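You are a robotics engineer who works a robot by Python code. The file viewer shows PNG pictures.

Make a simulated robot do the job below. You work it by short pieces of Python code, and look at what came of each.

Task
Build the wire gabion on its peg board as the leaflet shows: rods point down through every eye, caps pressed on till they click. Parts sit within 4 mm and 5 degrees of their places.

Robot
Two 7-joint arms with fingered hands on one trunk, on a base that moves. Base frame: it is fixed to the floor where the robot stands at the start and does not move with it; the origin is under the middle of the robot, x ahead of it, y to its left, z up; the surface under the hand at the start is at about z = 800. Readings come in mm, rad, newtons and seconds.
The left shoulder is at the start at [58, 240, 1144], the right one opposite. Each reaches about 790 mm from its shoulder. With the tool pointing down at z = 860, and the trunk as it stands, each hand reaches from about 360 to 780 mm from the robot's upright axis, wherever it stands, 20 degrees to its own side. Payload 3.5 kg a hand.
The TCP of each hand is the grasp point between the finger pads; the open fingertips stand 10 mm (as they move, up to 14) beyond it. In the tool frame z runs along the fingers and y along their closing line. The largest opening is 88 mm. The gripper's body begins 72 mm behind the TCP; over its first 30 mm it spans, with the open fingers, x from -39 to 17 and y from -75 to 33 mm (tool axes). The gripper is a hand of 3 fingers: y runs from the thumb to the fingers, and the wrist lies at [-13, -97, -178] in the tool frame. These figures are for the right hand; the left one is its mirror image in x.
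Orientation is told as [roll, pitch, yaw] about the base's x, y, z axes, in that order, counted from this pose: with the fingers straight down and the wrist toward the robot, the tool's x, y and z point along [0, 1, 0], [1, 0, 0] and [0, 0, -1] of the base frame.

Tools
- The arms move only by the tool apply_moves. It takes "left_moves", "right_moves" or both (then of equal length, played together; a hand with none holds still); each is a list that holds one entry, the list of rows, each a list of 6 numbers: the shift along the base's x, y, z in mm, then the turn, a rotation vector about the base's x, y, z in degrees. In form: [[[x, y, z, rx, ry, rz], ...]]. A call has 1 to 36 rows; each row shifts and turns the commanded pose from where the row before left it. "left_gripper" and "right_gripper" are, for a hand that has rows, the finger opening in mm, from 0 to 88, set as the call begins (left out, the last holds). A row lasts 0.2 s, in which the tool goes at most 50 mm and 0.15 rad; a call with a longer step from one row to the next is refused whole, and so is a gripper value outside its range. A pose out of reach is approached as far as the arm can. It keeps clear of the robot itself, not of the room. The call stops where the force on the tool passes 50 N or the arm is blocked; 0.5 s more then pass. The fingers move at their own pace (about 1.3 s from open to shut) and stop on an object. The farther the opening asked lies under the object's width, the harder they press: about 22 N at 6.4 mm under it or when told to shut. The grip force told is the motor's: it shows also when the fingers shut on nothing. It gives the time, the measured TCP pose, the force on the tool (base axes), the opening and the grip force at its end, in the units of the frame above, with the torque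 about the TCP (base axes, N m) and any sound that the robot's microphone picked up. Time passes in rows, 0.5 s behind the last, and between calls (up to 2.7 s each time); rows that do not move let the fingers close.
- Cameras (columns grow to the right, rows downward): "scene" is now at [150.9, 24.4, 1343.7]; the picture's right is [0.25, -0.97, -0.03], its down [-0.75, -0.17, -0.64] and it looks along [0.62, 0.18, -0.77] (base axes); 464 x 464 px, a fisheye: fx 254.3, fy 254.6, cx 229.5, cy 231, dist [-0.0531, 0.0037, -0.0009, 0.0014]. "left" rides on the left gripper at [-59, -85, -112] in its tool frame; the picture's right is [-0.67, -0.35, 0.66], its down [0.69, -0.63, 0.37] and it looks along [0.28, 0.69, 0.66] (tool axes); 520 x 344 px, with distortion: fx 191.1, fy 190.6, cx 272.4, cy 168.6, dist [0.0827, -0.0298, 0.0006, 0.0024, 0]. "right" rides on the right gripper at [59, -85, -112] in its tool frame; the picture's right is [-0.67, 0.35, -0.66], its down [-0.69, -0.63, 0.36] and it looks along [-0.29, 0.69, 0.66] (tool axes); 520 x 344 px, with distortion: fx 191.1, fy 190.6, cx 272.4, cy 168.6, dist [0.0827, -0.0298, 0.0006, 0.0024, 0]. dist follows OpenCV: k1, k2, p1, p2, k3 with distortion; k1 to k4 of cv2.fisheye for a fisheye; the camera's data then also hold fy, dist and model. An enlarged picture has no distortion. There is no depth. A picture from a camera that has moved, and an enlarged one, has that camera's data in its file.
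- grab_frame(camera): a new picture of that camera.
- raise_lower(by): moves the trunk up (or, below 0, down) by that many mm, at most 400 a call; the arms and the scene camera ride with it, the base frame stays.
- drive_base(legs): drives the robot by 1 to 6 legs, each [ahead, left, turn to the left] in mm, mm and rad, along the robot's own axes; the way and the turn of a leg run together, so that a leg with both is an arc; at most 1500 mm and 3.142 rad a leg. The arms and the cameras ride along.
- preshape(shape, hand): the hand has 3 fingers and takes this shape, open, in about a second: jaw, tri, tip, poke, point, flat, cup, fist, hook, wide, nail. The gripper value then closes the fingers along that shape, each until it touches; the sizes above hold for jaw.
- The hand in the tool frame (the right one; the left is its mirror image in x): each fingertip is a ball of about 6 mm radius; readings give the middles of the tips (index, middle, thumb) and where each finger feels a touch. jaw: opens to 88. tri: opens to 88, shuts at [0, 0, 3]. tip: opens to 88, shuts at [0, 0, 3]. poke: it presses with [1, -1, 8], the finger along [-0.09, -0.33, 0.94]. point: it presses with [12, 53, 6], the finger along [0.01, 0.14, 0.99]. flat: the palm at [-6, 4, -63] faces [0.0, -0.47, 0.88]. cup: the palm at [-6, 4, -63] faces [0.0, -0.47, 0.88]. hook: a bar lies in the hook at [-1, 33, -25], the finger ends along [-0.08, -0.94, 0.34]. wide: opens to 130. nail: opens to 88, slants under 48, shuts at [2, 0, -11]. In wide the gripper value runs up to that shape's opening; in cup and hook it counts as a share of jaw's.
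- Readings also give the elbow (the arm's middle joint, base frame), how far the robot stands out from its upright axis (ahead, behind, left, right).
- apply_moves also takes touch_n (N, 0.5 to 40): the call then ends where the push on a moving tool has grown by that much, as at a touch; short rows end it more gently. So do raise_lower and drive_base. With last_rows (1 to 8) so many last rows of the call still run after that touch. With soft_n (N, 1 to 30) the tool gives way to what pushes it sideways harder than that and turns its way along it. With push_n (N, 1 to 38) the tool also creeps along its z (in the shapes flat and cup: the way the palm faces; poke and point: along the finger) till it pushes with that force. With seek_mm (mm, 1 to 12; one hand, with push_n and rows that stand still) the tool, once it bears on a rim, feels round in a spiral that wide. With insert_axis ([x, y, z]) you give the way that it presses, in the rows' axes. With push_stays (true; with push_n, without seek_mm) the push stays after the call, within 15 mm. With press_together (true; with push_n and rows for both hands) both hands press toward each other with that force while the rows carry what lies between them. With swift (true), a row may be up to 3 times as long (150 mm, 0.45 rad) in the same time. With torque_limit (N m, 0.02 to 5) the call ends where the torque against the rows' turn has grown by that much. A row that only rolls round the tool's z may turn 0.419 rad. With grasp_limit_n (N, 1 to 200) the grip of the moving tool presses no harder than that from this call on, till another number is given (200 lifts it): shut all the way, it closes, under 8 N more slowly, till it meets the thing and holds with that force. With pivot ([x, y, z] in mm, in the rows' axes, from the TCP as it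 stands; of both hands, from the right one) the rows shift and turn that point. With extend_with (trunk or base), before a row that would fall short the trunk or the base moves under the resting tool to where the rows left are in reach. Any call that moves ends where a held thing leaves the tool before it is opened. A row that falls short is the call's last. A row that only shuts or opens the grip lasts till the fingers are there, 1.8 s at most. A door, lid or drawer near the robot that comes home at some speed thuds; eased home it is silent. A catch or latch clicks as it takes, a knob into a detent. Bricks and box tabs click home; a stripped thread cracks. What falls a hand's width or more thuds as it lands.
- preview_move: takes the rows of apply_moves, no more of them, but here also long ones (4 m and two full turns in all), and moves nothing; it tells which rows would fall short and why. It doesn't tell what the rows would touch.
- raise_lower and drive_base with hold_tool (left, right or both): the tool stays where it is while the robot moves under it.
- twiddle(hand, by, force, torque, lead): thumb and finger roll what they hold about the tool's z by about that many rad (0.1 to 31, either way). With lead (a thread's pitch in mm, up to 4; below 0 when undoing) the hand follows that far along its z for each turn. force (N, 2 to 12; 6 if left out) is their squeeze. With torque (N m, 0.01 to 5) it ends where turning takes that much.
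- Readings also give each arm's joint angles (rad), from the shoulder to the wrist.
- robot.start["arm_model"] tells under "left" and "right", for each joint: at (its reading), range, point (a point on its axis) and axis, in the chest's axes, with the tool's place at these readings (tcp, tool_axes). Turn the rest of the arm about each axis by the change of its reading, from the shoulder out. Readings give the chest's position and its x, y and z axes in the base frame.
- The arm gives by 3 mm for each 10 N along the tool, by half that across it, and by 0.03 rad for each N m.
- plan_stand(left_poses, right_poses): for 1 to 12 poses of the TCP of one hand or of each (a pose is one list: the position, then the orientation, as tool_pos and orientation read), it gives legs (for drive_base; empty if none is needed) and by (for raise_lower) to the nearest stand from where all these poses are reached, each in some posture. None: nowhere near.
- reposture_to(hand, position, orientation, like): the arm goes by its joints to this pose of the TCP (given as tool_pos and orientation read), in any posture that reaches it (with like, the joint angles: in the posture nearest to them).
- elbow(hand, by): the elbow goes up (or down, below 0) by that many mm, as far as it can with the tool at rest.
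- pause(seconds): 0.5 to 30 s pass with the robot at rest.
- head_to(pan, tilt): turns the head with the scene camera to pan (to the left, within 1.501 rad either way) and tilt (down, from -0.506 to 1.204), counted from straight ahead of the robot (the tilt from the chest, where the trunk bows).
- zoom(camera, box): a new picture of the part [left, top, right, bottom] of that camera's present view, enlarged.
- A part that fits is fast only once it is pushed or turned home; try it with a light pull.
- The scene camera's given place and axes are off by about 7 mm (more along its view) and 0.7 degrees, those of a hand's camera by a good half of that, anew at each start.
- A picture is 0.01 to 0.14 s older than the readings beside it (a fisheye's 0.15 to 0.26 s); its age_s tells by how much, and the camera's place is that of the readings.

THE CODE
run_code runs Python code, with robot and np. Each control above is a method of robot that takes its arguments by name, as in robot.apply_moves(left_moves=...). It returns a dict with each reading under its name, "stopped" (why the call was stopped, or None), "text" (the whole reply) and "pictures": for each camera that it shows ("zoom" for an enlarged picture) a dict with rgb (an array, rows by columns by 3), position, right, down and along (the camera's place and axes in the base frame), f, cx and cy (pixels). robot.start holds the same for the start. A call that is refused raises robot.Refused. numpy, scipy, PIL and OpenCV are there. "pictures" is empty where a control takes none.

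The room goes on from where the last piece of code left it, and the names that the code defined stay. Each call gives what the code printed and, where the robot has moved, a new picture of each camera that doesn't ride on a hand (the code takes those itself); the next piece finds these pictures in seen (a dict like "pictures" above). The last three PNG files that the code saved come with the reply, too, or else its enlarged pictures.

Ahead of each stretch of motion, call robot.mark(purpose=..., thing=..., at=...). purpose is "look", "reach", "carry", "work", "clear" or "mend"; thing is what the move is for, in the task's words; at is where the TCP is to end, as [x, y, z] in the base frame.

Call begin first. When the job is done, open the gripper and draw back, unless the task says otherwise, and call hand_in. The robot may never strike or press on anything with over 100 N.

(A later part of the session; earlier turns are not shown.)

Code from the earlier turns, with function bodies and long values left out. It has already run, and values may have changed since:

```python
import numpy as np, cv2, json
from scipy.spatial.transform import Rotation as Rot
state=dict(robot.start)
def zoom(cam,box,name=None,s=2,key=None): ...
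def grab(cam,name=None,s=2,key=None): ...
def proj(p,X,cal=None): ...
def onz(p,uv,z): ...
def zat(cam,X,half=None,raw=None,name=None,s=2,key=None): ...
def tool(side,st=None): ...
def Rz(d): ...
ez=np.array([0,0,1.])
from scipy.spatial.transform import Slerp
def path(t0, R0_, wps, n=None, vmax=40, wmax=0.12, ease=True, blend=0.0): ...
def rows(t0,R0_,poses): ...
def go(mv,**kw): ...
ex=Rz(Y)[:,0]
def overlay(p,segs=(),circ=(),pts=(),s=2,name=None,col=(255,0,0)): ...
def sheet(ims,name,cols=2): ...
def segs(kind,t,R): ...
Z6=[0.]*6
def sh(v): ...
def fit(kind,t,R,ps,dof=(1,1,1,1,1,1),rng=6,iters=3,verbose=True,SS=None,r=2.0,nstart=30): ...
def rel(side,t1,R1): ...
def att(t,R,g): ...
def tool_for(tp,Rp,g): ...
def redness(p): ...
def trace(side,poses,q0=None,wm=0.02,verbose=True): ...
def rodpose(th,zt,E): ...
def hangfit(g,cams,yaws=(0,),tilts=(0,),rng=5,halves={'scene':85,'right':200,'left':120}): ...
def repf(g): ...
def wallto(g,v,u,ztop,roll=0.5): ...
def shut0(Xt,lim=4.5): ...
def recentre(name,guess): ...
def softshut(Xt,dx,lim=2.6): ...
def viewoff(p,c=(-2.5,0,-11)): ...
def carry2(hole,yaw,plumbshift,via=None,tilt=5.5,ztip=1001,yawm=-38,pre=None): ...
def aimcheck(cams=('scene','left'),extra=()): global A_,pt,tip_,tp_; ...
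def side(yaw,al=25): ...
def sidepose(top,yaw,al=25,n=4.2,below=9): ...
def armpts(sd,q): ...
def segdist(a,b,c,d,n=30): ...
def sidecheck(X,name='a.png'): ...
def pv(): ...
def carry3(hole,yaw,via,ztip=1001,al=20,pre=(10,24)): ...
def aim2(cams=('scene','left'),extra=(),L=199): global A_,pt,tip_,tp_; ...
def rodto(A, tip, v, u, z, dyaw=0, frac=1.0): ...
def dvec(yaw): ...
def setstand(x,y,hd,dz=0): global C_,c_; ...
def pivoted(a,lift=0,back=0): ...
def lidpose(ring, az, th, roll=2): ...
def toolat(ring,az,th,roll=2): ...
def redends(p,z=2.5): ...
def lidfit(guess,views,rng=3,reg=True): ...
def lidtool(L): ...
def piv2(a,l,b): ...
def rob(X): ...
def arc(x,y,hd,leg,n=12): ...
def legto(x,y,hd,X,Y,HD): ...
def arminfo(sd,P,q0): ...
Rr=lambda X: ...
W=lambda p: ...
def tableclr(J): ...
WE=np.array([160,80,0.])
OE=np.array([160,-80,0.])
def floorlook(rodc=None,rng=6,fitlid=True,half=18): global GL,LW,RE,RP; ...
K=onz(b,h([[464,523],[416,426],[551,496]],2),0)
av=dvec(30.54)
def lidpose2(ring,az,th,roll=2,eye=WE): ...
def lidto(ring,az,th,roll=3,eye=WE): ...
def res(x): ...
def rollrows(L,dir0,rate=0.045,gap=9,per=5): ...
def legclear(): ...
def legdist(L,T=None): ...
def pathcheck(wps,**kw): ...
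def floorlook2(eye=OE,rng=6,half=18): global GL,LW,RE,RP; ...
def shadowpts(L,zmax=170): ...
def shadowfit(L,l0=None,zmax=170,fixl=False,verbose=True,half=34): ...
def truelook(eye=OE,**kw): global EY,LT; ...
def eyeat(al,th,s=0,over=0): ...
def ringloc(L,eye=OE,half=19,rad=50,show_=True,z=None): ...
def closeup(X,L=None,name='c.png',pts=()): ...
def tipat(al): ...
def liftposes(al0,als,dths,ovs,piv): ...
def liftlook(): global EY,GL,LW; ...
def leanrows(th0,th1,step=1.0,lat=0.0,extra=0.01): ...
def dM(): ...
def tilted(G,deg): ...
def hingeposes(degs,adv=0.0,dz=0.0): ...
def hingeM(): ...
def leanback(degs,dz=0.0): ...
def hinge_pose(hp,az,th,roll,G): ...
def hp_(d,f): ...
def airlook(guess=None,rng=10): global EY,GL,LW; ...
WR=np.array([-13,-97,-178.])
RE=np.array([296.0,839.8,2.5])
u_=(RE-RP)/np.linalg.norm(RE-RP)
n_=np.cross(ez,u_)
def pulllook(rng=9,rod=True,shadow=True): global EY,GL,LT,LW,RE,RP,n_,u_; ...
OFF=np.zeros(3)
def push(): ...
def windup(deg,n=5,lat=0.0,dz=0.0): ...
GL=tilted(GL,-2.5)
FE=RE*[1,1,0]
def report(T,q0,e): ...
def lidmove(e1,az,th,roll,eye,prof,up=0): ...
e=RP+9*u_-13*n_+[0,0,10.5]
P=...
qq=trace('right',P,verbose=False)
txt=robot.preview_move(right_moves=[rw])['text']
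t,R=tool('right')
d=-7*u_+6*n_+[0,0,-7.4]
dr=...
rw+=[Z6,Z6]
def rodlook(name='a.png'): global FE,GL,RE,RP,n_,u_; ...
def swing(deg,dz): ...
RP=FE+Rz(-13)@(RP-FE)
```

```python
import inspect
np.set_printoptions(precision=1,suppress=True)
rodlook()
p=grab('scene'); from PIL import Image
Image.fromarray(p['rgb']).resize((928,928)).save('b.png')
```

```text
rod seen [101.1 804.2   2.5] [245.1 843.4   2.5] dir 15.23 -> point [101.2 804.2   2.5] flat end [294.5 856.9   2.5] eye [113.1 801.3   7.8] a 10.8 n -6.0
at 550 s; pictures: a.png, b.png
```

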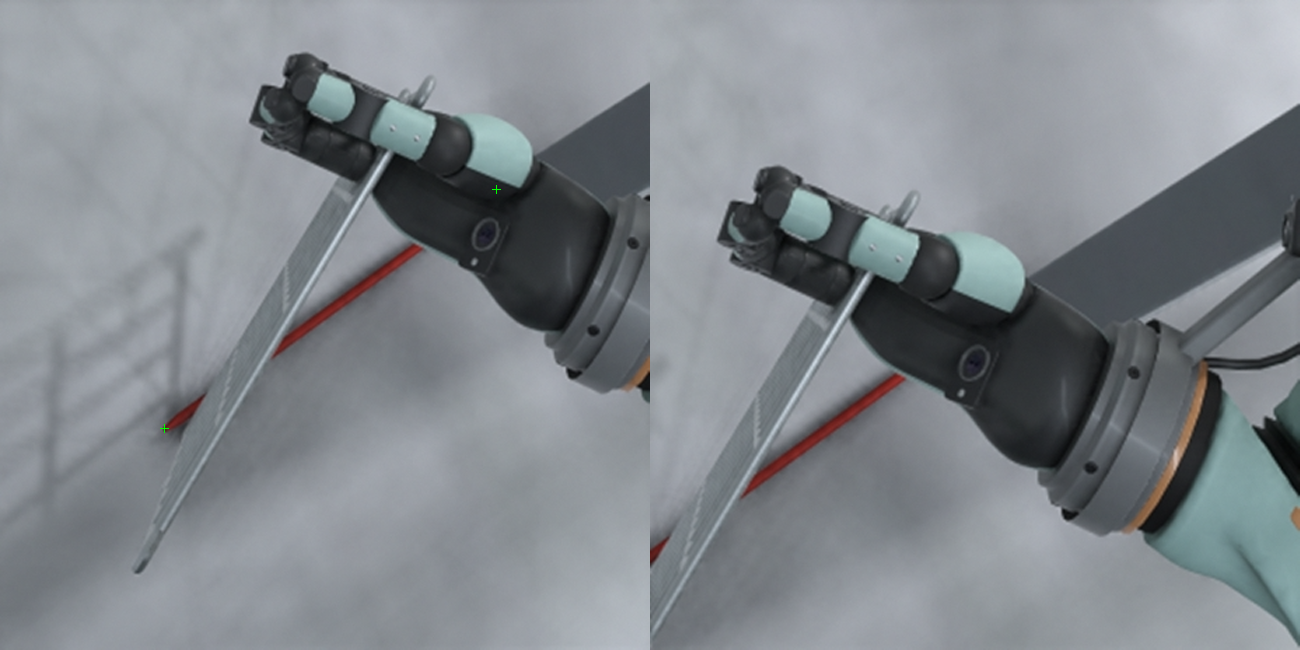

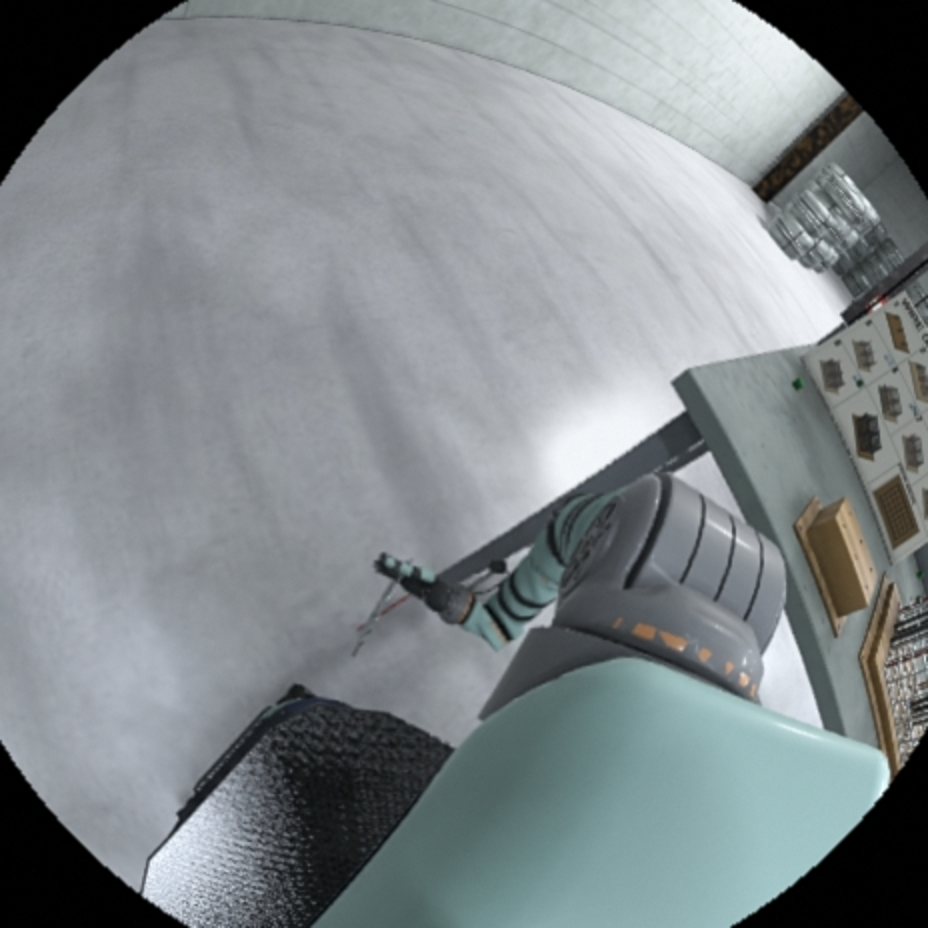

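```python
deg=-15.5
r=swing(deg,0.8)
RP=FE+Rz(deg)@(RP-FE); rodlook()
print(state['right_mean force'] if 'right_mean force' in state else state['right_ft_force'])
```

```text
wrist-leg 134 lid-leg 82
stopped: None clock 553.2
right [81.3, 932.4, 361.6] [152.18, 56.61, 97.8] F [1.3, -0.2, -1.9] M [0.17, 0.01, 0.02] w 5.4 g 21.9 q [0.326, 0.848, -1.415, 1.035, -0.965, -1.908, 0.147] elb [189.7, 795.2, 638.2]
  > left_mean force: [-0.07, 0.28, 0.01]
  > right_mean force: [0.17, 0.16, -2.08]
  > right_touch: [[6.8, 19.0, -60.2], [-9.8, 21.9, -58.9], [0.0, -16.3, -33.6]]
  > right joints allow a turn about the tool's z of: [1.047, -1.047]
rod seen [123.6 859.8   2.5] [259.9 866.3   2.5] dir 2.73 -> point [ 93.4 858.3   2.5] flat end [293.5 867.9   2.5] eye [107.2 853.1   7.8] a 13.6 n -5.9
[0.17, 0.16, -2.08]
at 553 s; pictures: scene, a.png
```

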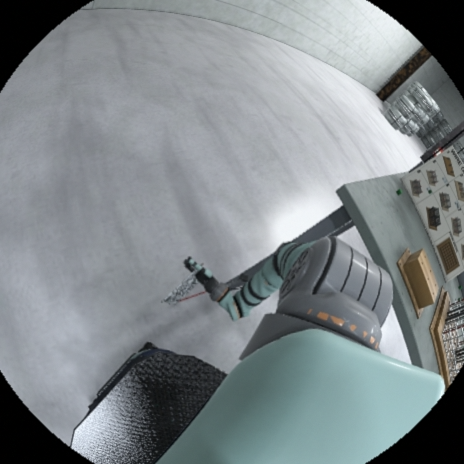

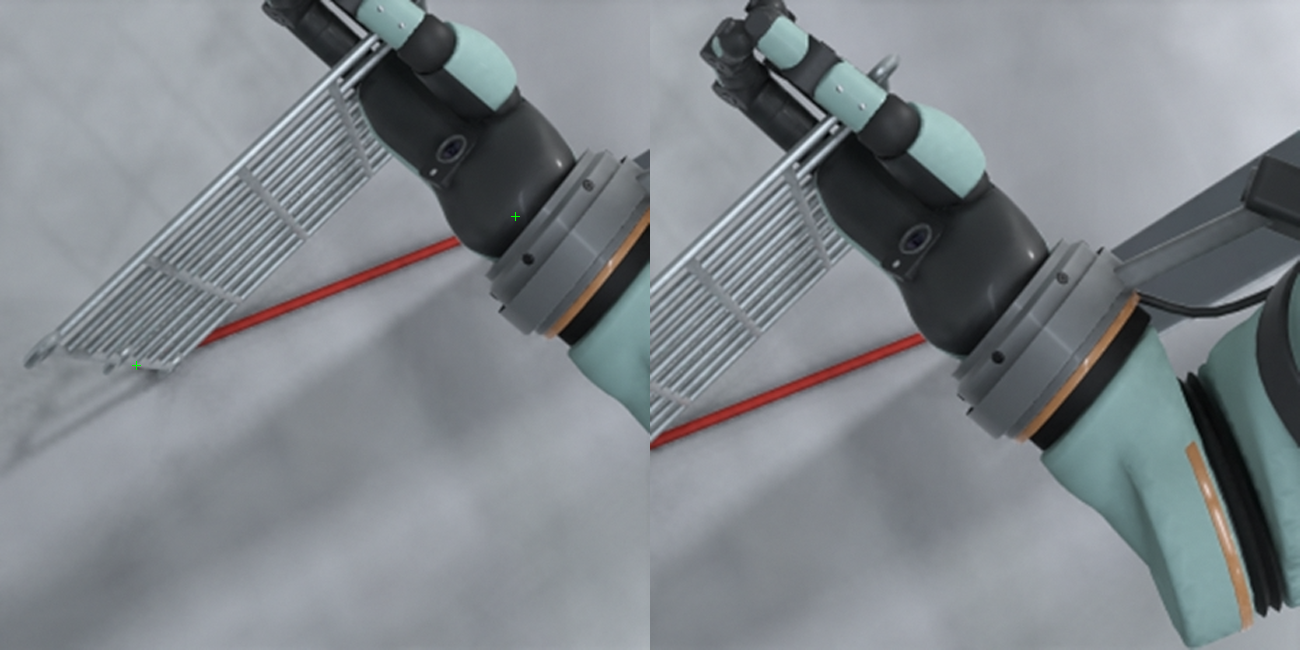

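```python
a=grab('right'); b=grab('left')
sheet([overlay(a,s=2,pts=[RP,RE,K[0]]),overlay(b,s=2,pts=[RP,RE,K[0]])],'a.png')
print(K)
print(proj(a,RE),proj(b,RE))
```

```text
[[301.5 823.2   0. ]
 [297.  860.8   0. ]
 [336.8 825.4   0. ]]
[[-7261.8  8393.2]] [[307.5 301.1]]
at 553 s; pictures: none, as the robot has not moved
```

View /tmp/a.png

```text
The path /tmp/a.png does not exist. Please provide a valid path.
```

```python
Image.fromarray(np.vstack([a['rgb'],b['rgb']])).resize((1040,1376)).save('b.png')
```

```text
at 553 s; pictures: b.png
```

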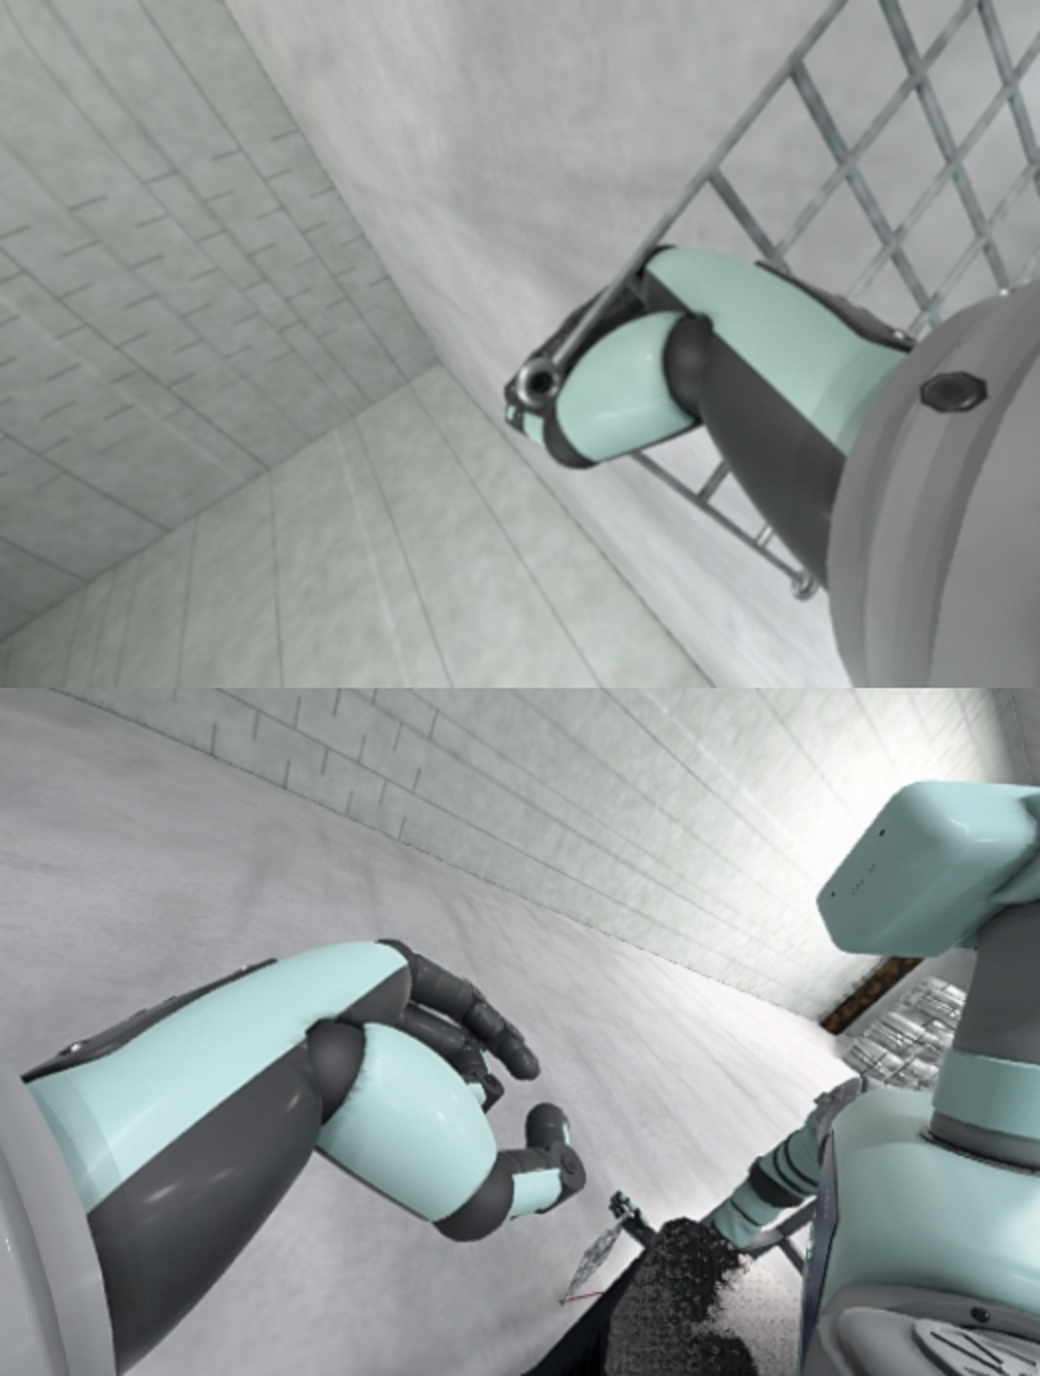

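```python
t,R=tool('right'); Lg=att(t,R,GL)
pl=zat('left',RP+[30,0,10],half=22); ps=zat('scene',RP,half=19)
sheet([overlay(pl,s=1.6,pts=[RP]),overlay(ps,s=1.8,pts=[RP])],'c.png')
```

```text
at 553 s; pictures: c.png
```

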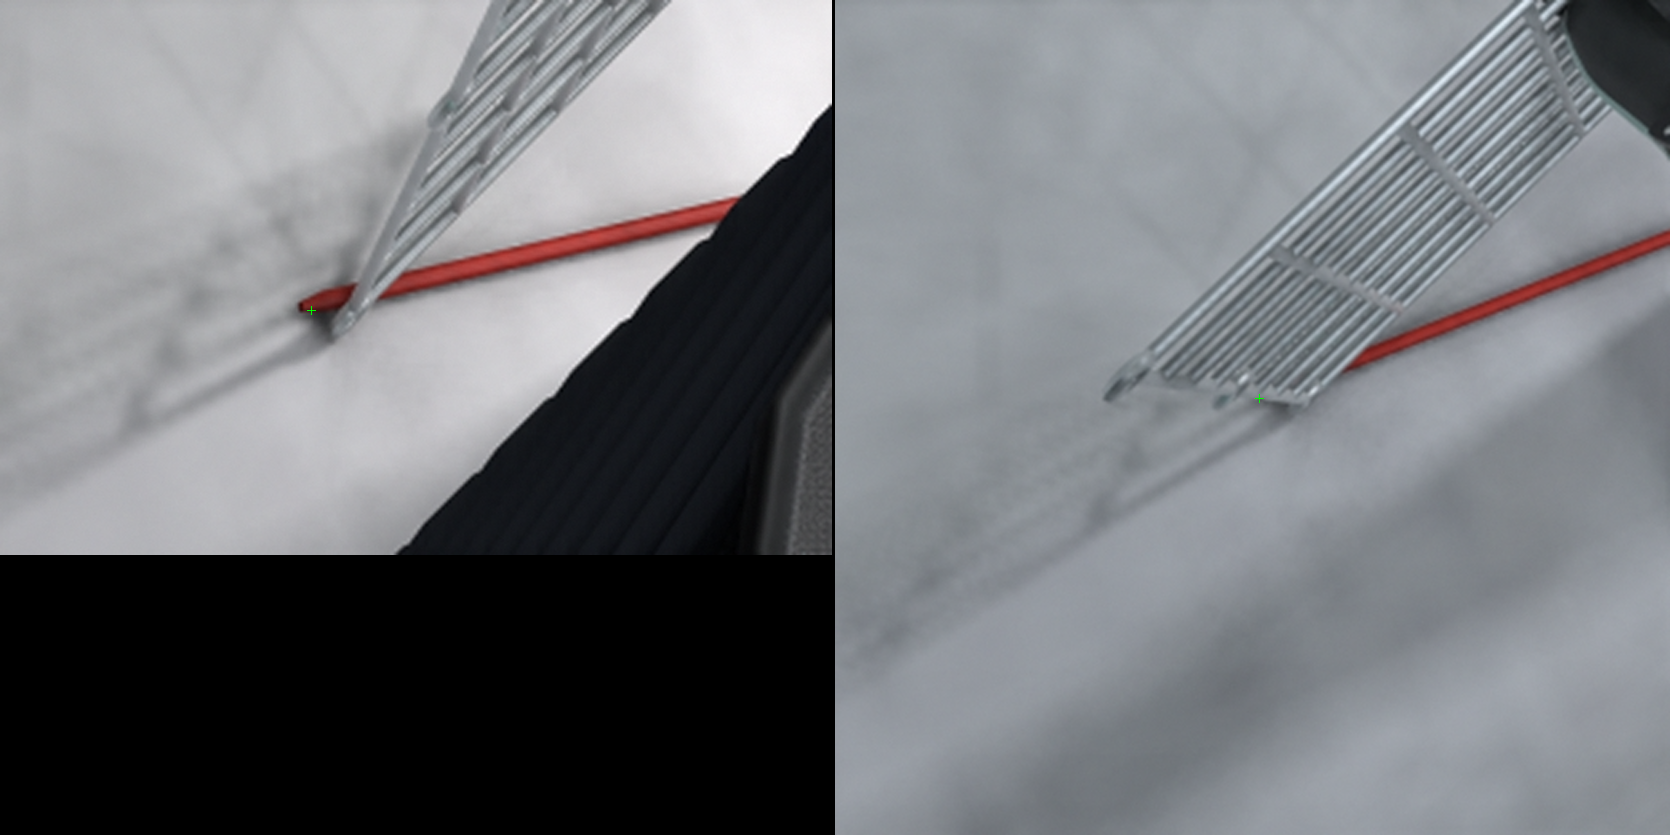

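```python
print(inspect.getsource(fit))
pl2=zat('left',Lg[0]+Lg[1]@[100,-20,0],half=40)
Ll=fit('flat',Lg[0]+OFF,Lg[1],[pl,pl2],rng=9,verbose=True,dof=(1,1,0,0,0,0))
e=Ll[0]+Ll[1]@OE; print('eye left-cam',e,'eye kin',Lg[0]+Lg[1]@OE+OFF)
m=redness(pl)>0.2; yy,xx=np.nonzero(m); X=onz(pl,np.c_[xx,yy].astype(float),2.5); c=X.mean(0); u=np.linalg.svd(X-c,full_matrices=False)[2][0]; u*=np.sign(u[0]); s_=(X-c)@u
tipL=c+u*s_.min(); print('tip',tipL,'dir',np.degrees(np.arctan2(u[1],u[0])),'rel eye',tipL-e,'=> tip',tipL-e+Lg[0]+Lg[1]@OE+OFF)
sheet([overlay(pl,segs('flat',*Ll),s=2.4,pts=[tipL])],'c.png',cols=1)
```

```text
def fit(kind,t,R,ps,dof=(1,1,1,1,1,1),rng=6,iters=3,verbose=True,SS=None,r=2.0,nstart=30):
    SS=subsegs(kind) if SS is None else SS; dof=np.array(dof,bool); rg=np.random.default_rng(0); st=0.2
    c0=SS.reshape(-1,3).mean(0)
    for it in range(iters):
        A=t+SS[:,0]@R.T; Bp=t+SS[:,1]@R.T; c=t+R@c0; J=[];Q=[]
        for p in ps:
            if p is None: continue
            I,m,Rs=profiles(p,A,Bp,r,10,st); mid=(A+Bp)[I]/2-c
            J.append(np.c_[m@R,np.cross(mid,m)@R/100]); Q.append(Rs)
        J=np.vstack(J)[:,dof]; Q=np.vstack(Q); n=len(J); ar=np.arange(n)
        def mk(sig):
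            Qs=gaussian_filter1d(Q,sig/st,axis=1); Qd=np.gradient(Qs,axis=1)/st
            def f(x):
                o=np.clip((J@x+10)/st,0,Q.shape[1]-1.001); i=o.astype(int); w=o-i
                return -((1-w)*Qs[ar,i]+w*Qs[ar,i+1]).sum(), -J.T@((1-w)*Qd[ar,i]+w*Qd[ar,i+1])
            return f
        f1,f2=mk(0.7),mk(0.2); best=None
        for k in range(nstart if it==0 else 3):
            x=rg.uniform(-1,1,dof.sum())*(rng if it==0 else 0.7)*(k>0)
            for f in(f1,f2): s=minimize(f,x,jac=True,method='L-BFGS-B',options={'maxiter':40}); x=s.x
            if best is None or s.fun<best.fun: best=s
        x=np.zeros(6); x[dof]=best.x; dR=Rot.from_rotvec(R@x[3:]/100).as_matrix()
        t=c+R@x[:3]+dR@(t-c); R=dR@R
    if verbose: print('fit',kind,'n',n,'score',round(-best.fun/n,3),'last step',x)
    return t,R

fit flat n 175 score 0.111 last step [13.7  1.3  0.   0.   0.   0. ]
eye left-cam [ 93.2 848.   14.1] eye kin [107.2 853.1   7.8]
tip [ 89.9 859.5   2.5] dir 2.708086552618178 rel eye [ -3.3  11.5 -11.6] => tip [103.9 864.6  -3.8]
at 553 s; pictures: c.png
```

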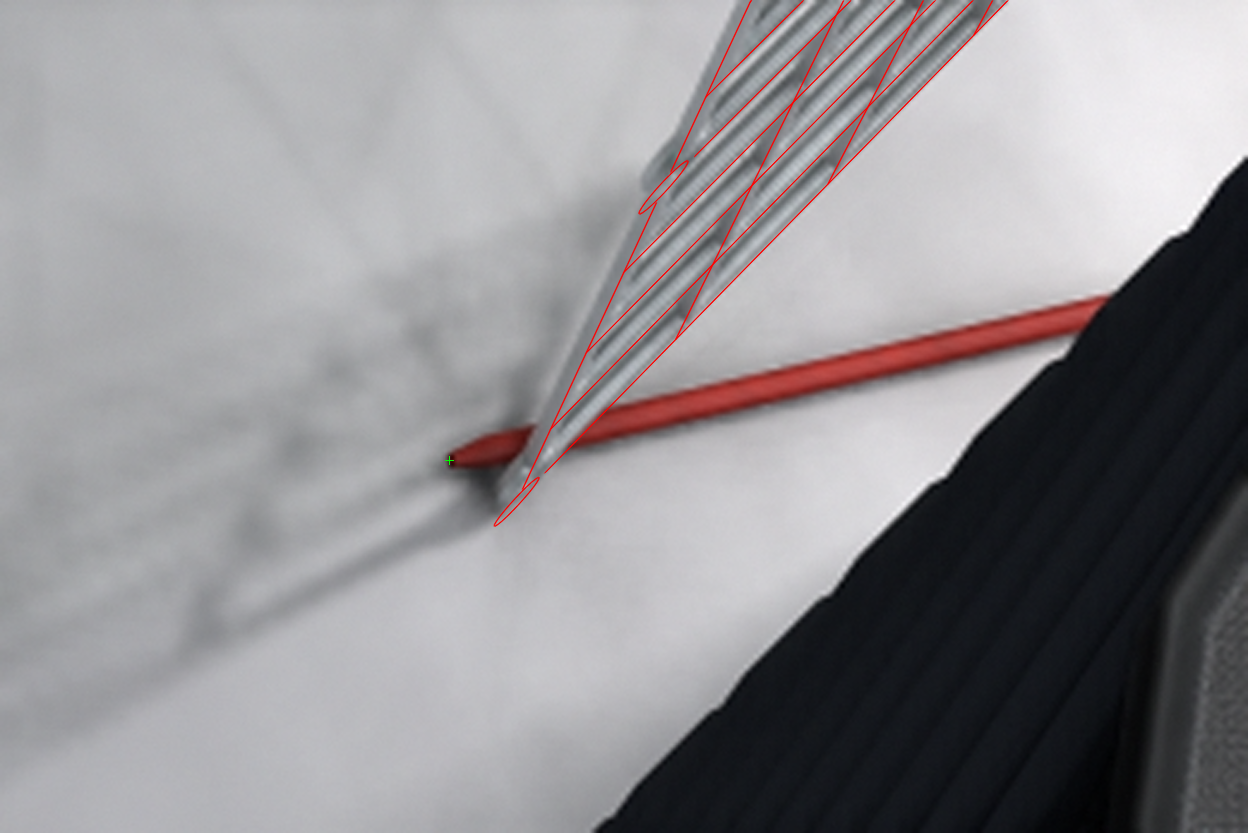

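```python
e_l=onz(pl,np.array([[520/2.4-0.3,478/2.4-0.3]]),7.5)[0]; ek=Lg[0]+Lg[1]@OE+OFF
print(e_l,ek,'tip',tipL-e_l+ek)
q0=np.array(state['right_joints']) if 'right_joints' in state else None
print([k for k in state if 'right' in k])
nrm=Lg[1][:,2]*np.sign(Lg[1][:,2]@R[:,2]); print('az',np.degrees(np.arctan2(nrm[1],nrm[0])),'th',-np.degrees(np.arcsin(nrm[2])), 'roll',-np.degrees(np.arctan2(Lg[1][2,1],-Lg[1][2,0])))
print('wrist',t+R@WR)
```

```text
[100.3 853.5   7.5] [107.2 853.1   7.8] tip [ 96.8 859.1   2.8]
['right_tool_pos', 'right_orientation', 'right_ft_force', 'right_wrist_torque', 'right_grip_width', 'right_grasp_force', 'right_shape', 'right_fingertips', 'right_joint angles', 'right_elbow', 'right_mean force', "right joints allow a turn about the tool's z of", 'right_touch', 'right hand out of reach, approached as far as the arm can', 'stopped in row 8 (right hand)', 'stopped in row 29 (right hand)']
az 113.03053854777211 th 7.508429267717409 roll -22.345494946817556
wrist [178.  754.  352.6]
at 553 s; pictures: none, as the robot has not moved
```

```python
RP=np.array([96.8,858.6,2.5]); u_=dvec(2.72); n_=np.cross(ez,u_); RE=RP+200*u_; FE=RE*[1,1,0]
def spiral(deg,dr,piv):
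    t,R=tool('right'); n=int(np.ceil(abs(deg)/1.5))+1; w_=np.r_[0.5,np.ones(n-2),0.5]; fs=np.cumsum(w_)/w_.sum()
    return [(piv+Rz(deg*f_)@(t-piv-u_*dr*f_),Rz(deg*f_)@R) for f_ in fs]
piv=FE+u_*45
P=spiral(-16,7,piv); qq=np.array(state['right_joint angles'])
for T in P[3::4]:
    L=att(*T,GL); e=L[0]+L[1]@OE+OFF; print(e); qq=report(T,qq,e)
    J=armpts('right',qq)[0]; print('   elbow',J[3],'arm-leg',min(np.linalg.norm((x-k)[:2]) for k in K for x in np.linspace(J[3],J[5],12)))
# fence poses
for az,e in((78,[105,915,7.5]),(78,[97,877,7.5]),(92,[92,842,7.5])):
    T=lidto(e,az,6,0,WE); print(T[0]); qq=report(T,qq,np.array(e,float)); J=armpts('right',qq)[0]; print('   elbow',J[3],'arm-leg',min(np.linalg.norm((x-k)[:2]) for k in K for x in np.linspace(J[3],J[5],12)))
```

```text
[104.5 874.    7.8]
   q [0.35, 0.85, -1.38, 1.05, -0.91, -1.86, 0.11] err 0.0 wrist [166. 769. 353.] wrist-leg 146 lid-leg 85 sight 86 view 8 base [ 309. -309.  264.]
   elbow [187.9 801.5 637.4] arm-leg 115.64018614135603
[103.7 898.4   7.8]
   q [0.36, 0.86, -1.33, 1.06, -0.85, -1.82, 0.08] err 0.0 wrist [154. 788. 353.] wrist-leg 151 lid-leg 91 sight 85 view 11 base [ 334. -335.  241.]
   elbow [185.4 807.6 637.6] arm-leg 117.10752425437617
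[105.1 919.9   7.8]
   q [0.38, 0.86, -1.29, 1.06, -0.79, -1.78, 0.06] err 0.0 wrist [146. 805. 353.] wrist-leg 157 lid-leg 96 sight 82 view 14 base [ 356. -357.  227.]
   elbow [182.7 812.7 637.5] arm-leg 119.23582917678937
[103.5 986.3 334.3]
   q [0.37, 0.59, -1.04, 0.9, -0.67, -1.85, 0.37] err 0.1 wrist [ 66. 788. 315.] wrist-leg 238 lid-leg 190 sight 19 view 18 base [ 351. -356.    8.]
   elbow [134.  770.9 594.2] arm-leg 175.5178877938662
[ 95.5 948.3 334.3]
   q [0.31, 0.55, -1.02, 0.93, -0.69, -1.92, 0.37] err 0.0 wrist [ 58. 750. 315.] wrist-leg 254 lid-leg 186 sight 20 view 16 base [ 322. -330.    8.]
   elbow [136.  748.8 591.8] arm-leg 181.49178957236913
[ 73.3 910.8 334.3]
   q [0.27, 0.56, -1.15, 0.91, -0.84, -1.96, 0.44] err 0.0 wrist [ 85. 709. 315.] wrist-leg 245 lid-leg 193 sight 31 view 10 base [ 287. -273.    8.]
   elbow [144.1 737.9 595. ] arm-leg 179.03197644552787
at 553 s; pictures: none, as the robot has not moved
```

```python
t,R=tool('right')
robot.mark(purpose='mend',thing='rod on the floor',at=[float(v) for v in P[-1][0]])
r=go({'right_moves':[rows(t,R,P)+[Z6,Z6]]})
def rodline(p,z=2.5,thr=0.16):
    m=redness(p)>thr; yy,xx=np.nonzero(m); X=onz(p,np.c_[xx,yy].astype(float),z); c=X.mean(0); u=np.linalg.svd(X-c,full_matrices=False)[2][0]
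    for _ in range(3):
        dd=np.abs((X-c)@np.cross(ez,u)); k=dd<max(4,np.percentile(dd,80)); c=X[k].mean(0); u=np.linalg.svd(X[k]-c,full_matrices=False)[2][0]
    u*=np.sign(u[0]); s_=(X[k]-c)@u; return c+u*s_.min(),c+u*s_.max(),u
a=zat('scene',[195,895,0],half=34); A0,A1,u=rodline(a); print('scene',A0,A1,np.linalg.norm(A1-A0),np.degrees(np.arctan2(u[1],u[0])))
pl=zat('left',[150,915,10],half=30); B0,B1,u2=rodline(pl,thr=0.2); print('left',B0,B1,np.degrees(np.arctan2(u2[1],u2[0])))
sheet([overlay(a,s=1.6,pts=[A0,A1,K[1]]),overlay(pl,s=1.6)],'a.png')
```

```text
stopped: None clock 556.2
right [101.8, 1002.6, 361.3] [152.75, 56.67, 81.99] F [0.3, -0.9, -2.9] M [0.13, 0.01, 0.0] w 4.7 g 21.9 q [0.37, 0.862, -1.283, 1.065, -0.792, -1.784, 0.07] elb [183.1, 810.1, 638.2]
  > left_mean force: [0.07, 0.06, 0.26]
  > right_mean force: [0.28, -0.24, -2.41]
  > right_touch: [[7.4, 18.8, -60.0], [-9.4, 22.0, -58.4], [1.1, -15.3, -34.0]]
  > right joints allow a turn about the tool's z of: [1.047, -0.873]
scene [104.  921.8   2.5] [262.3 877.8   2.5] 164.3760618388412 -15.523560277713667
left [ 98.  923.6   2.5] [271.8 875.4   2.5] -15.486218968957482
at 556 s; pictures: scene, a.png
```

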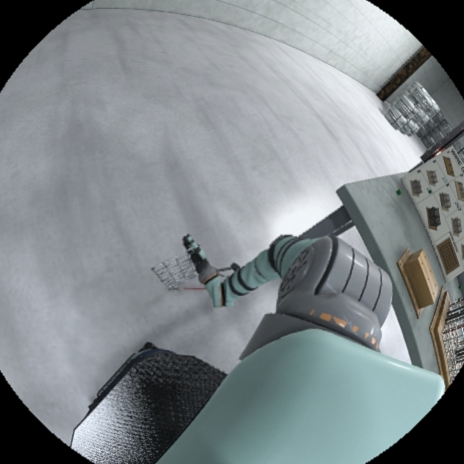

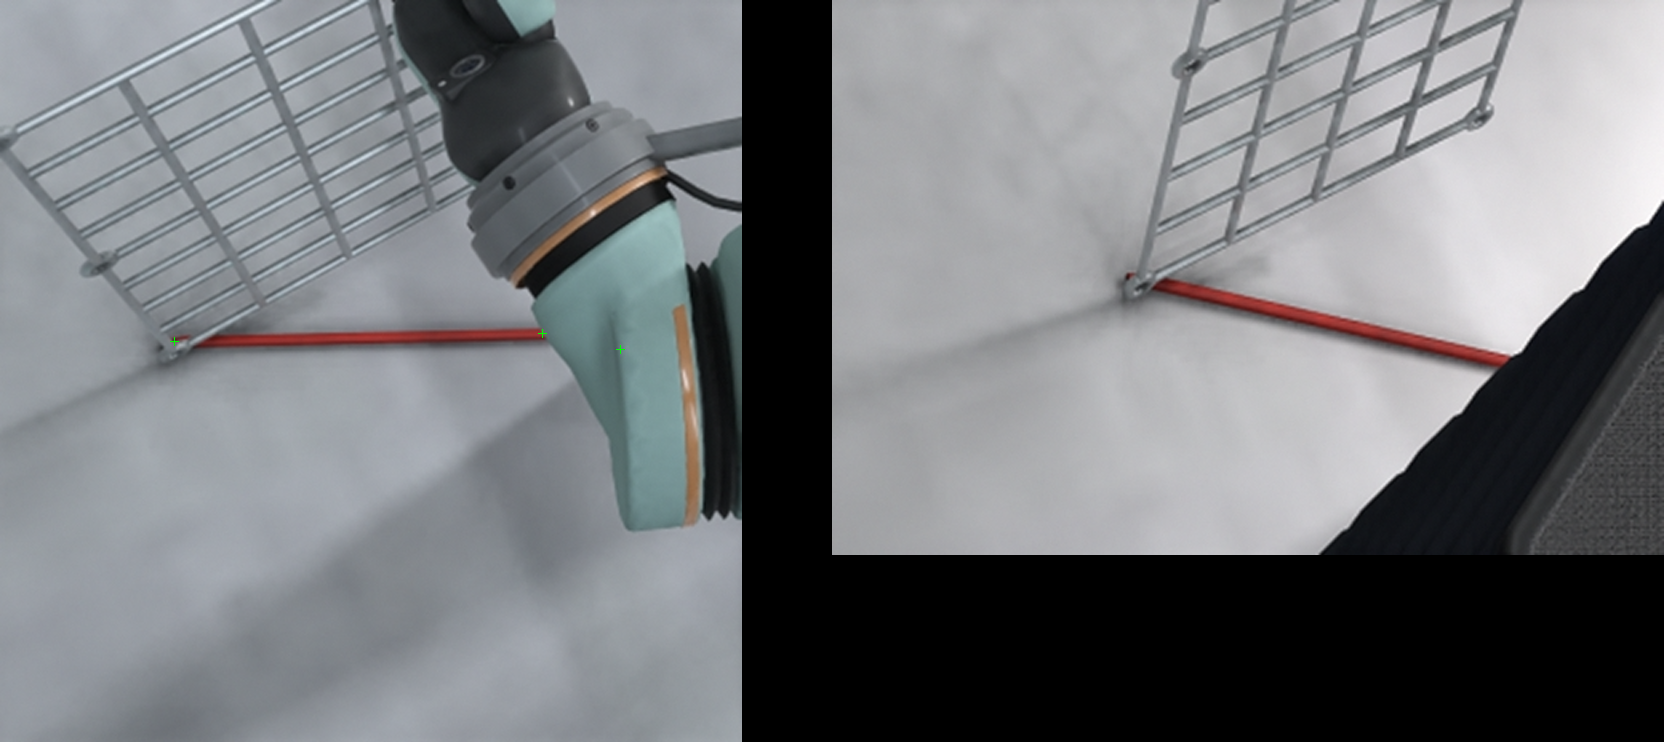

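```python
FC=np.array([295.8,842,0])
for rd in(-6,0,5,11):
  for th,roll in((20,12),(26,12),(20,4),(20,22)):
    uu=dvec(rd); nn=np.cross(ez,uu); out=[]
    for al in(0,20,32):
        a_=np.radians(al); e=FC-uu*(200*np.cos(a_)+4)+[0,0,7+200*np.sin(a_)]
        T=lidto(e,180+rd,th,roll,WE); Rl=att(*T,GL)[1]; T=(T[0]+45*np.array([0,0,np.sin(np.radians(th))])+45*uu*np.cos(np.radians(th)),T[1])
        w_=T[0]+T[1]@WR; out.append((round(min(np.linalg.norm((w_-k)[:2]) for k in K)),w_.round(0).tolist()))
    print(rd,th,roll,out)
```

```text
-6 20 12 [(109, [196.0, 902.0, 350.0]), (98, [208.0, 901.0, 418.0]), (81, [226.0, 899.0, 456.0])]
-6 26 12 [(145, [159.0, 906.0, 358.0]), (133, [171.0, 904.0, 426.0]), (115, [190.0, 903.0, 464.0])]
-6 20 4 [(107, [190.0, 862.0, 353.0]), (95, [202.0, 860.0, 422.0]), (77, [220.0, 858.0, 459.0])]
-6 20 22 [(128, [205.0, 950.0, 337.0]), (119, [217.0, 949.0, 406.0]), (106, [235.0, 947.0, 443.0])]
0 20 12 [(111, [190.0, 891.0, 350.0]), (100, [202.0, 891.0, 418.0]), (83, [220.0, 891.0, 456.0])]
0 26 12 [(147, [153.0, 891.0, 358.0]), (135, [166.0, 891.0, 426.0]), (117, [184.0, 891.0, 464.0])]
0 20 4 [(109, [188.0, 850.0, 353.0]), (97, [200.0, 850.0, 422.0]), (79, [219.0, 850.0, 459.0])]
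0 20 22 [(130, [194.0, 940.0, 337.0]), (121, [206.0, 940.0, 406.0]), (108, [225.0, 940.0, 443.0])]
5 20 12 [(113, [186.0, 882.0, 350.0]), (101, [198.0, 883.0, 418.0]), (84, [216.0, 884.0, 456.0])]
5 26 12 [(148, [150.0, 879.0, 358.0]), (137, [162.0, 880.0, 426.0]), (119, [180.0, 881.0, 464.0])]
5 20 4 [(111, [188.0, 841.0, 353.0]), (99, [200.0, 842.0, 422.0]), (80, [218.0, 844.0, 459.0])]
5 20 22 [(131, [186.0, 931.0, 337.0]), (122, [198.0, 932.0, 406.0]), (109, [216.0, 934.0, 443.0])]
11 20 12 [(115, [182.0, 870.0, 350.0]), (103, [194.0, 872.0, 418.0]), (86, [212.0, 876.0, 456.0])]
11 26 12 [(150, [147.0, 863.0, 358.0]), (139, [159.0, 865.0, 426.0]), (121, [177.0, 869.0, 464.0])]
11 20 4 [(113, [189.0, 830.0, 353.0]), (101, [201.0, 832.0, 422.0]), (82, [219.0, 836.0, 459.0])]
11 20 22 [(133, [177.0, 919.0, 337.0]), (124, [189.0, 922.0, 406.0]), (110, [207.0, 925.0, 443.0])]
at 556 s; pictures: none, as the robot has not moved
```

```python
u_=dvec(-15.5); n_=np.cross(ez,u_); RP=np.array([104.0,921.9,2.5]); RE=RP+200*u_; FE=RE*[1,1,0]
t,R=tool('right'); pr=[zoom('right',[250,0,460,140]),zoom('right',[330,0,520,150]),zoom('right',[200,60,440,300])]
Lk=fit('flat',*att(t,R,GL),pr,rng=3,verbose=False); GL=rel('right',*Lk); print('OE',Lk[0]+Lk[1]@OE+OFF,'WE',Lk[0]+Lk[1]@WE+OFF)
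e1=RP*[1,1,0]+12*u_+13*n_+[0,0,14]+160*u_   # OE
W=lidmove(e1,74.5,6,0,OE,[(0,1),(0.25,1.3),(0.5,1.3),(0.75,1.0),(1,0)],up=14)
P=path(t,R,W,vmax=25,wmax=0.07,blend=0.6); qq=np.array(state['right_joint angles'])
for T in P[::2]+[P[-1]]:
    L=att(*T,GL); e=L[0]+L[1]@OE+OFF; print(e,L[0]+L[1]@WE+OFF,legdist(L,T),T[0]+T[1]@WR)
qq=report(P[-1],qq,e)
```

```text
OE [100.5 917.6   8. ] WE [247.1 943.4  66.5]
[103.  917.2  17.6] [249.6 943.   76.1] 94 [147.  803.8 361.7]
[123.2 913.2  24.5] [273.8 930.   75.9] 73 [177.6 794.2 365.2]
[147.2 909.5  27.5] [301.  916.8  71.1] 56 [211.8 784.  364.1]
[171.1 905.2  28.2] [327.1 902.9  63.7] 40 [245.3 772.7 360. ]
[195.2 901.3  28.4] [352.4 889.3  55.6] 28 [278.4 761.2 354.9]
[219.3 897.2  26.8] [376.7 875.5  45.6] 18 [310.7 749.  347.5]
[243.1 893.1  22.2] [399.7 861.9  32.7] 12 [341.9 736.6 336.6]
[267.1 889.3  15.5] [421.8 848.8  17.6] 9 [372.3 724.  323.3]
[273.2 888.5  14. ] [427.4 845.7  14. ] 8 [379.9 721.  320. ]
   q [0.17, 0.64, -1.24, 0.2, -0.68, -1.4, 1.06] err 14.8 wrist [342. 732. 380.] wrist-leg 94 lid-leg 8 sight 146 view 19 base [ 187. -557.   13.]
at 556 s; pictures: 5861_zoom.png, 5862_zoom.png, 5863_zoom.png
```

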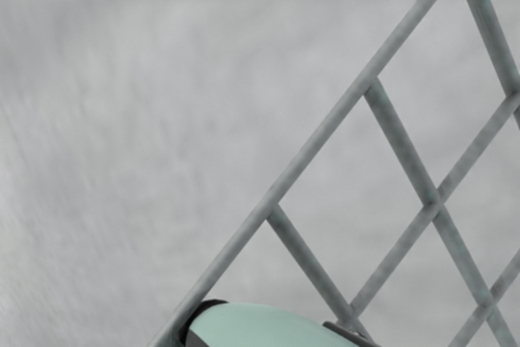

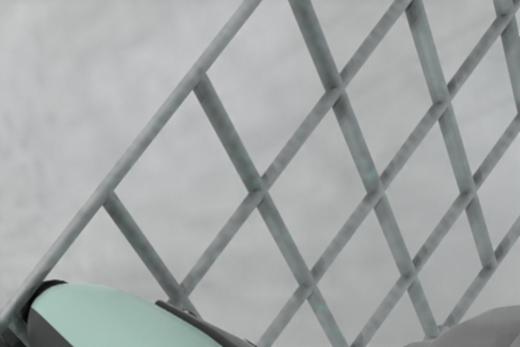

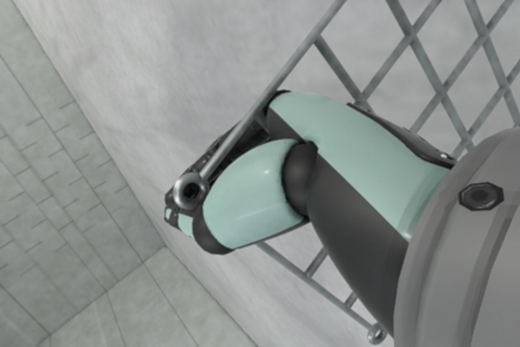

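```python
def armleg(q):
    J=armpts('right',q)[0]; return round(float(min(np.linalg.norm((x-k)[:2]) for k in K for x in np.linspace(J[3],J[5],12))))
def check(P,step=2,e=OE):
    qs=trace('right',P,verbose=False)
    for i in list(range(0,len(P)-1,step))+[len(P)-1]:
        T=P[i]; L=att(*T,GL); J,tt,_=armpts('right',qs[i]); cam=T[0]+T[1]@[59,-85,-112]
        print(i,'OE',L[0]+L[1]@OE+OFF,'WE',L[0]+L[1]@WE+OFF,'lid-leg',legdist(L,T),'wrist',J[5].round(0),'arm-leg',armleg(qs[i]),'cam-leg %.0f'%min(np.linalg.norm((cam-k)[:2]) for k in K),'err %.1f'%np.linalg.norm(tt-T[0]),'reach %.0f'%np.linalg.norm(J[5]-J[0]),qs[i].round(2).tolist())
    return qs
e1=RP*[1,1,0]+10*u_+13*n_+[0,0,14]
W=lidmove(e1,74.5,6,0,OE,[(0,1),(0.3,1.2),(0.7,1.0),(1,0)],up=10)
P=path(t,R,W,vmax=25,wmax=0.07,blend=0.6); qs=check(P)
# whole fence push, dry
def fencepose(fe,d,th=6,z=7.3,aO=10,gap=4.5): 
    uu=dvec(d); nn=np.cross(ez,uu); return lidto(np.array([fe[0],fe[1],0.])-(200-aO)*uu+gap*nn+[0,0,z]-OFF,d+90,th,0,OE)
W2=[fencepose((295.5,864),-15.5),fencepose((289,862),-15.5),fencepose((286,853),-13),fencepose((286,843),4)]
check(W2,1);
```

```text
0 OE [102.9 917.4  15.6] WE [249.9 942.6  73.6] lid-leg 94 wrist [148. 804. 359.] arm-leg 112 cam-leg 106 err 0.0 reach 557 [0.36, 0.89, -1.28, 1.11, -0.79, -1.79, 0.05]
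2 OE [104.4 920.5  20.6] WE [257.6 929.8  65.7] lid-leg 79 wrist [167. 797. 358.] arm-leg 108 cam-leg 74 err 0.0 reach 564 [0.3, 0.87, -1.19, 1.06, -0.77, -1.82, 0.2]
4 OE [107.7 923.   20.8] WE [264.4 916.2  52.3] lid-leg 63 wrist [187. 787. 350.] arm-leg 114 cam-leg 45 err 0.0 reach 577 [0.25, 0.82, -1.12, 0.95, -0.75, -1.83, 0.36]
6 OE [111.9 927.2  21. ] WE [269.3 904.2  38.7] lid-leg 50 wrist [205. 778. 341.] arm-leg 107 cam-leg 25 err 0.0 reach 591 [0.23, 0.75, -1.06, 0.81, -0.74, -1.82, 0.53]
8 OE [115.8 930.5  15.2] WE [270.9 891.7  18.7] lid-leg 38 wrist [220. 767. 324.] arm-leg 99 cam-leg 7 err 0.1 reach 611 [0.26, 0.62, -1.03, 0.53, -0.73, -1.77, 0.75]
9 OE [117.1 931.8  14. ] WE [271.3 889.   14. ] lid-leg 35 wrist [224. 764. 320.] arm-leg 97 cam-leg 13 err 0.1 reach 616 [0.28, 0.57, -1.03, 0.4, -0.74, -1.74, 0.82]
0 OE [113.6 919.1   7.3] WE [267.8 876.4   7.3] lid-leg 29 wrist [220. 752. 316.] arm-leg 109 cam-leg 25 err 0.5 reach 616 [0.29, 0.53, -1.09, 0.34, -0.68, -1.76, 0.86]
1 OE [107.1 917.1   7.3] WE [261.3 874.4   7.3] lid-leg 34 wrist [214. 750. 314.] arm-leg 114 cam-leg 27 err 0.1 reach 616 [0.3, 0.51, -1.08, 0.34, -0.68, -1.78, 0.86]
2 OE [101.9 900.1   7.3] WE [257.8 864.1   7.3] lid-leg 32 wrist [216. 738. 314.] arm-leg 121 cam-leg 35 err 0.1 reach 615 [0.28, 0.5, -1.09, 0.33, -0.7, -1.82, 0.89]
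3 OE [ 96.1 834.2   7.3] WE [255.8 845.4   7.3] lid-leg 31 wrist [248. 711. 325.] arm-leg 124 cam-leg 42 err 2.6 reach 618 [0.25, 0.47, -1.21, 0.21, -0.82, -1.92, 1.05]
at 556 s; pictures: none, as the robot has not moved
```

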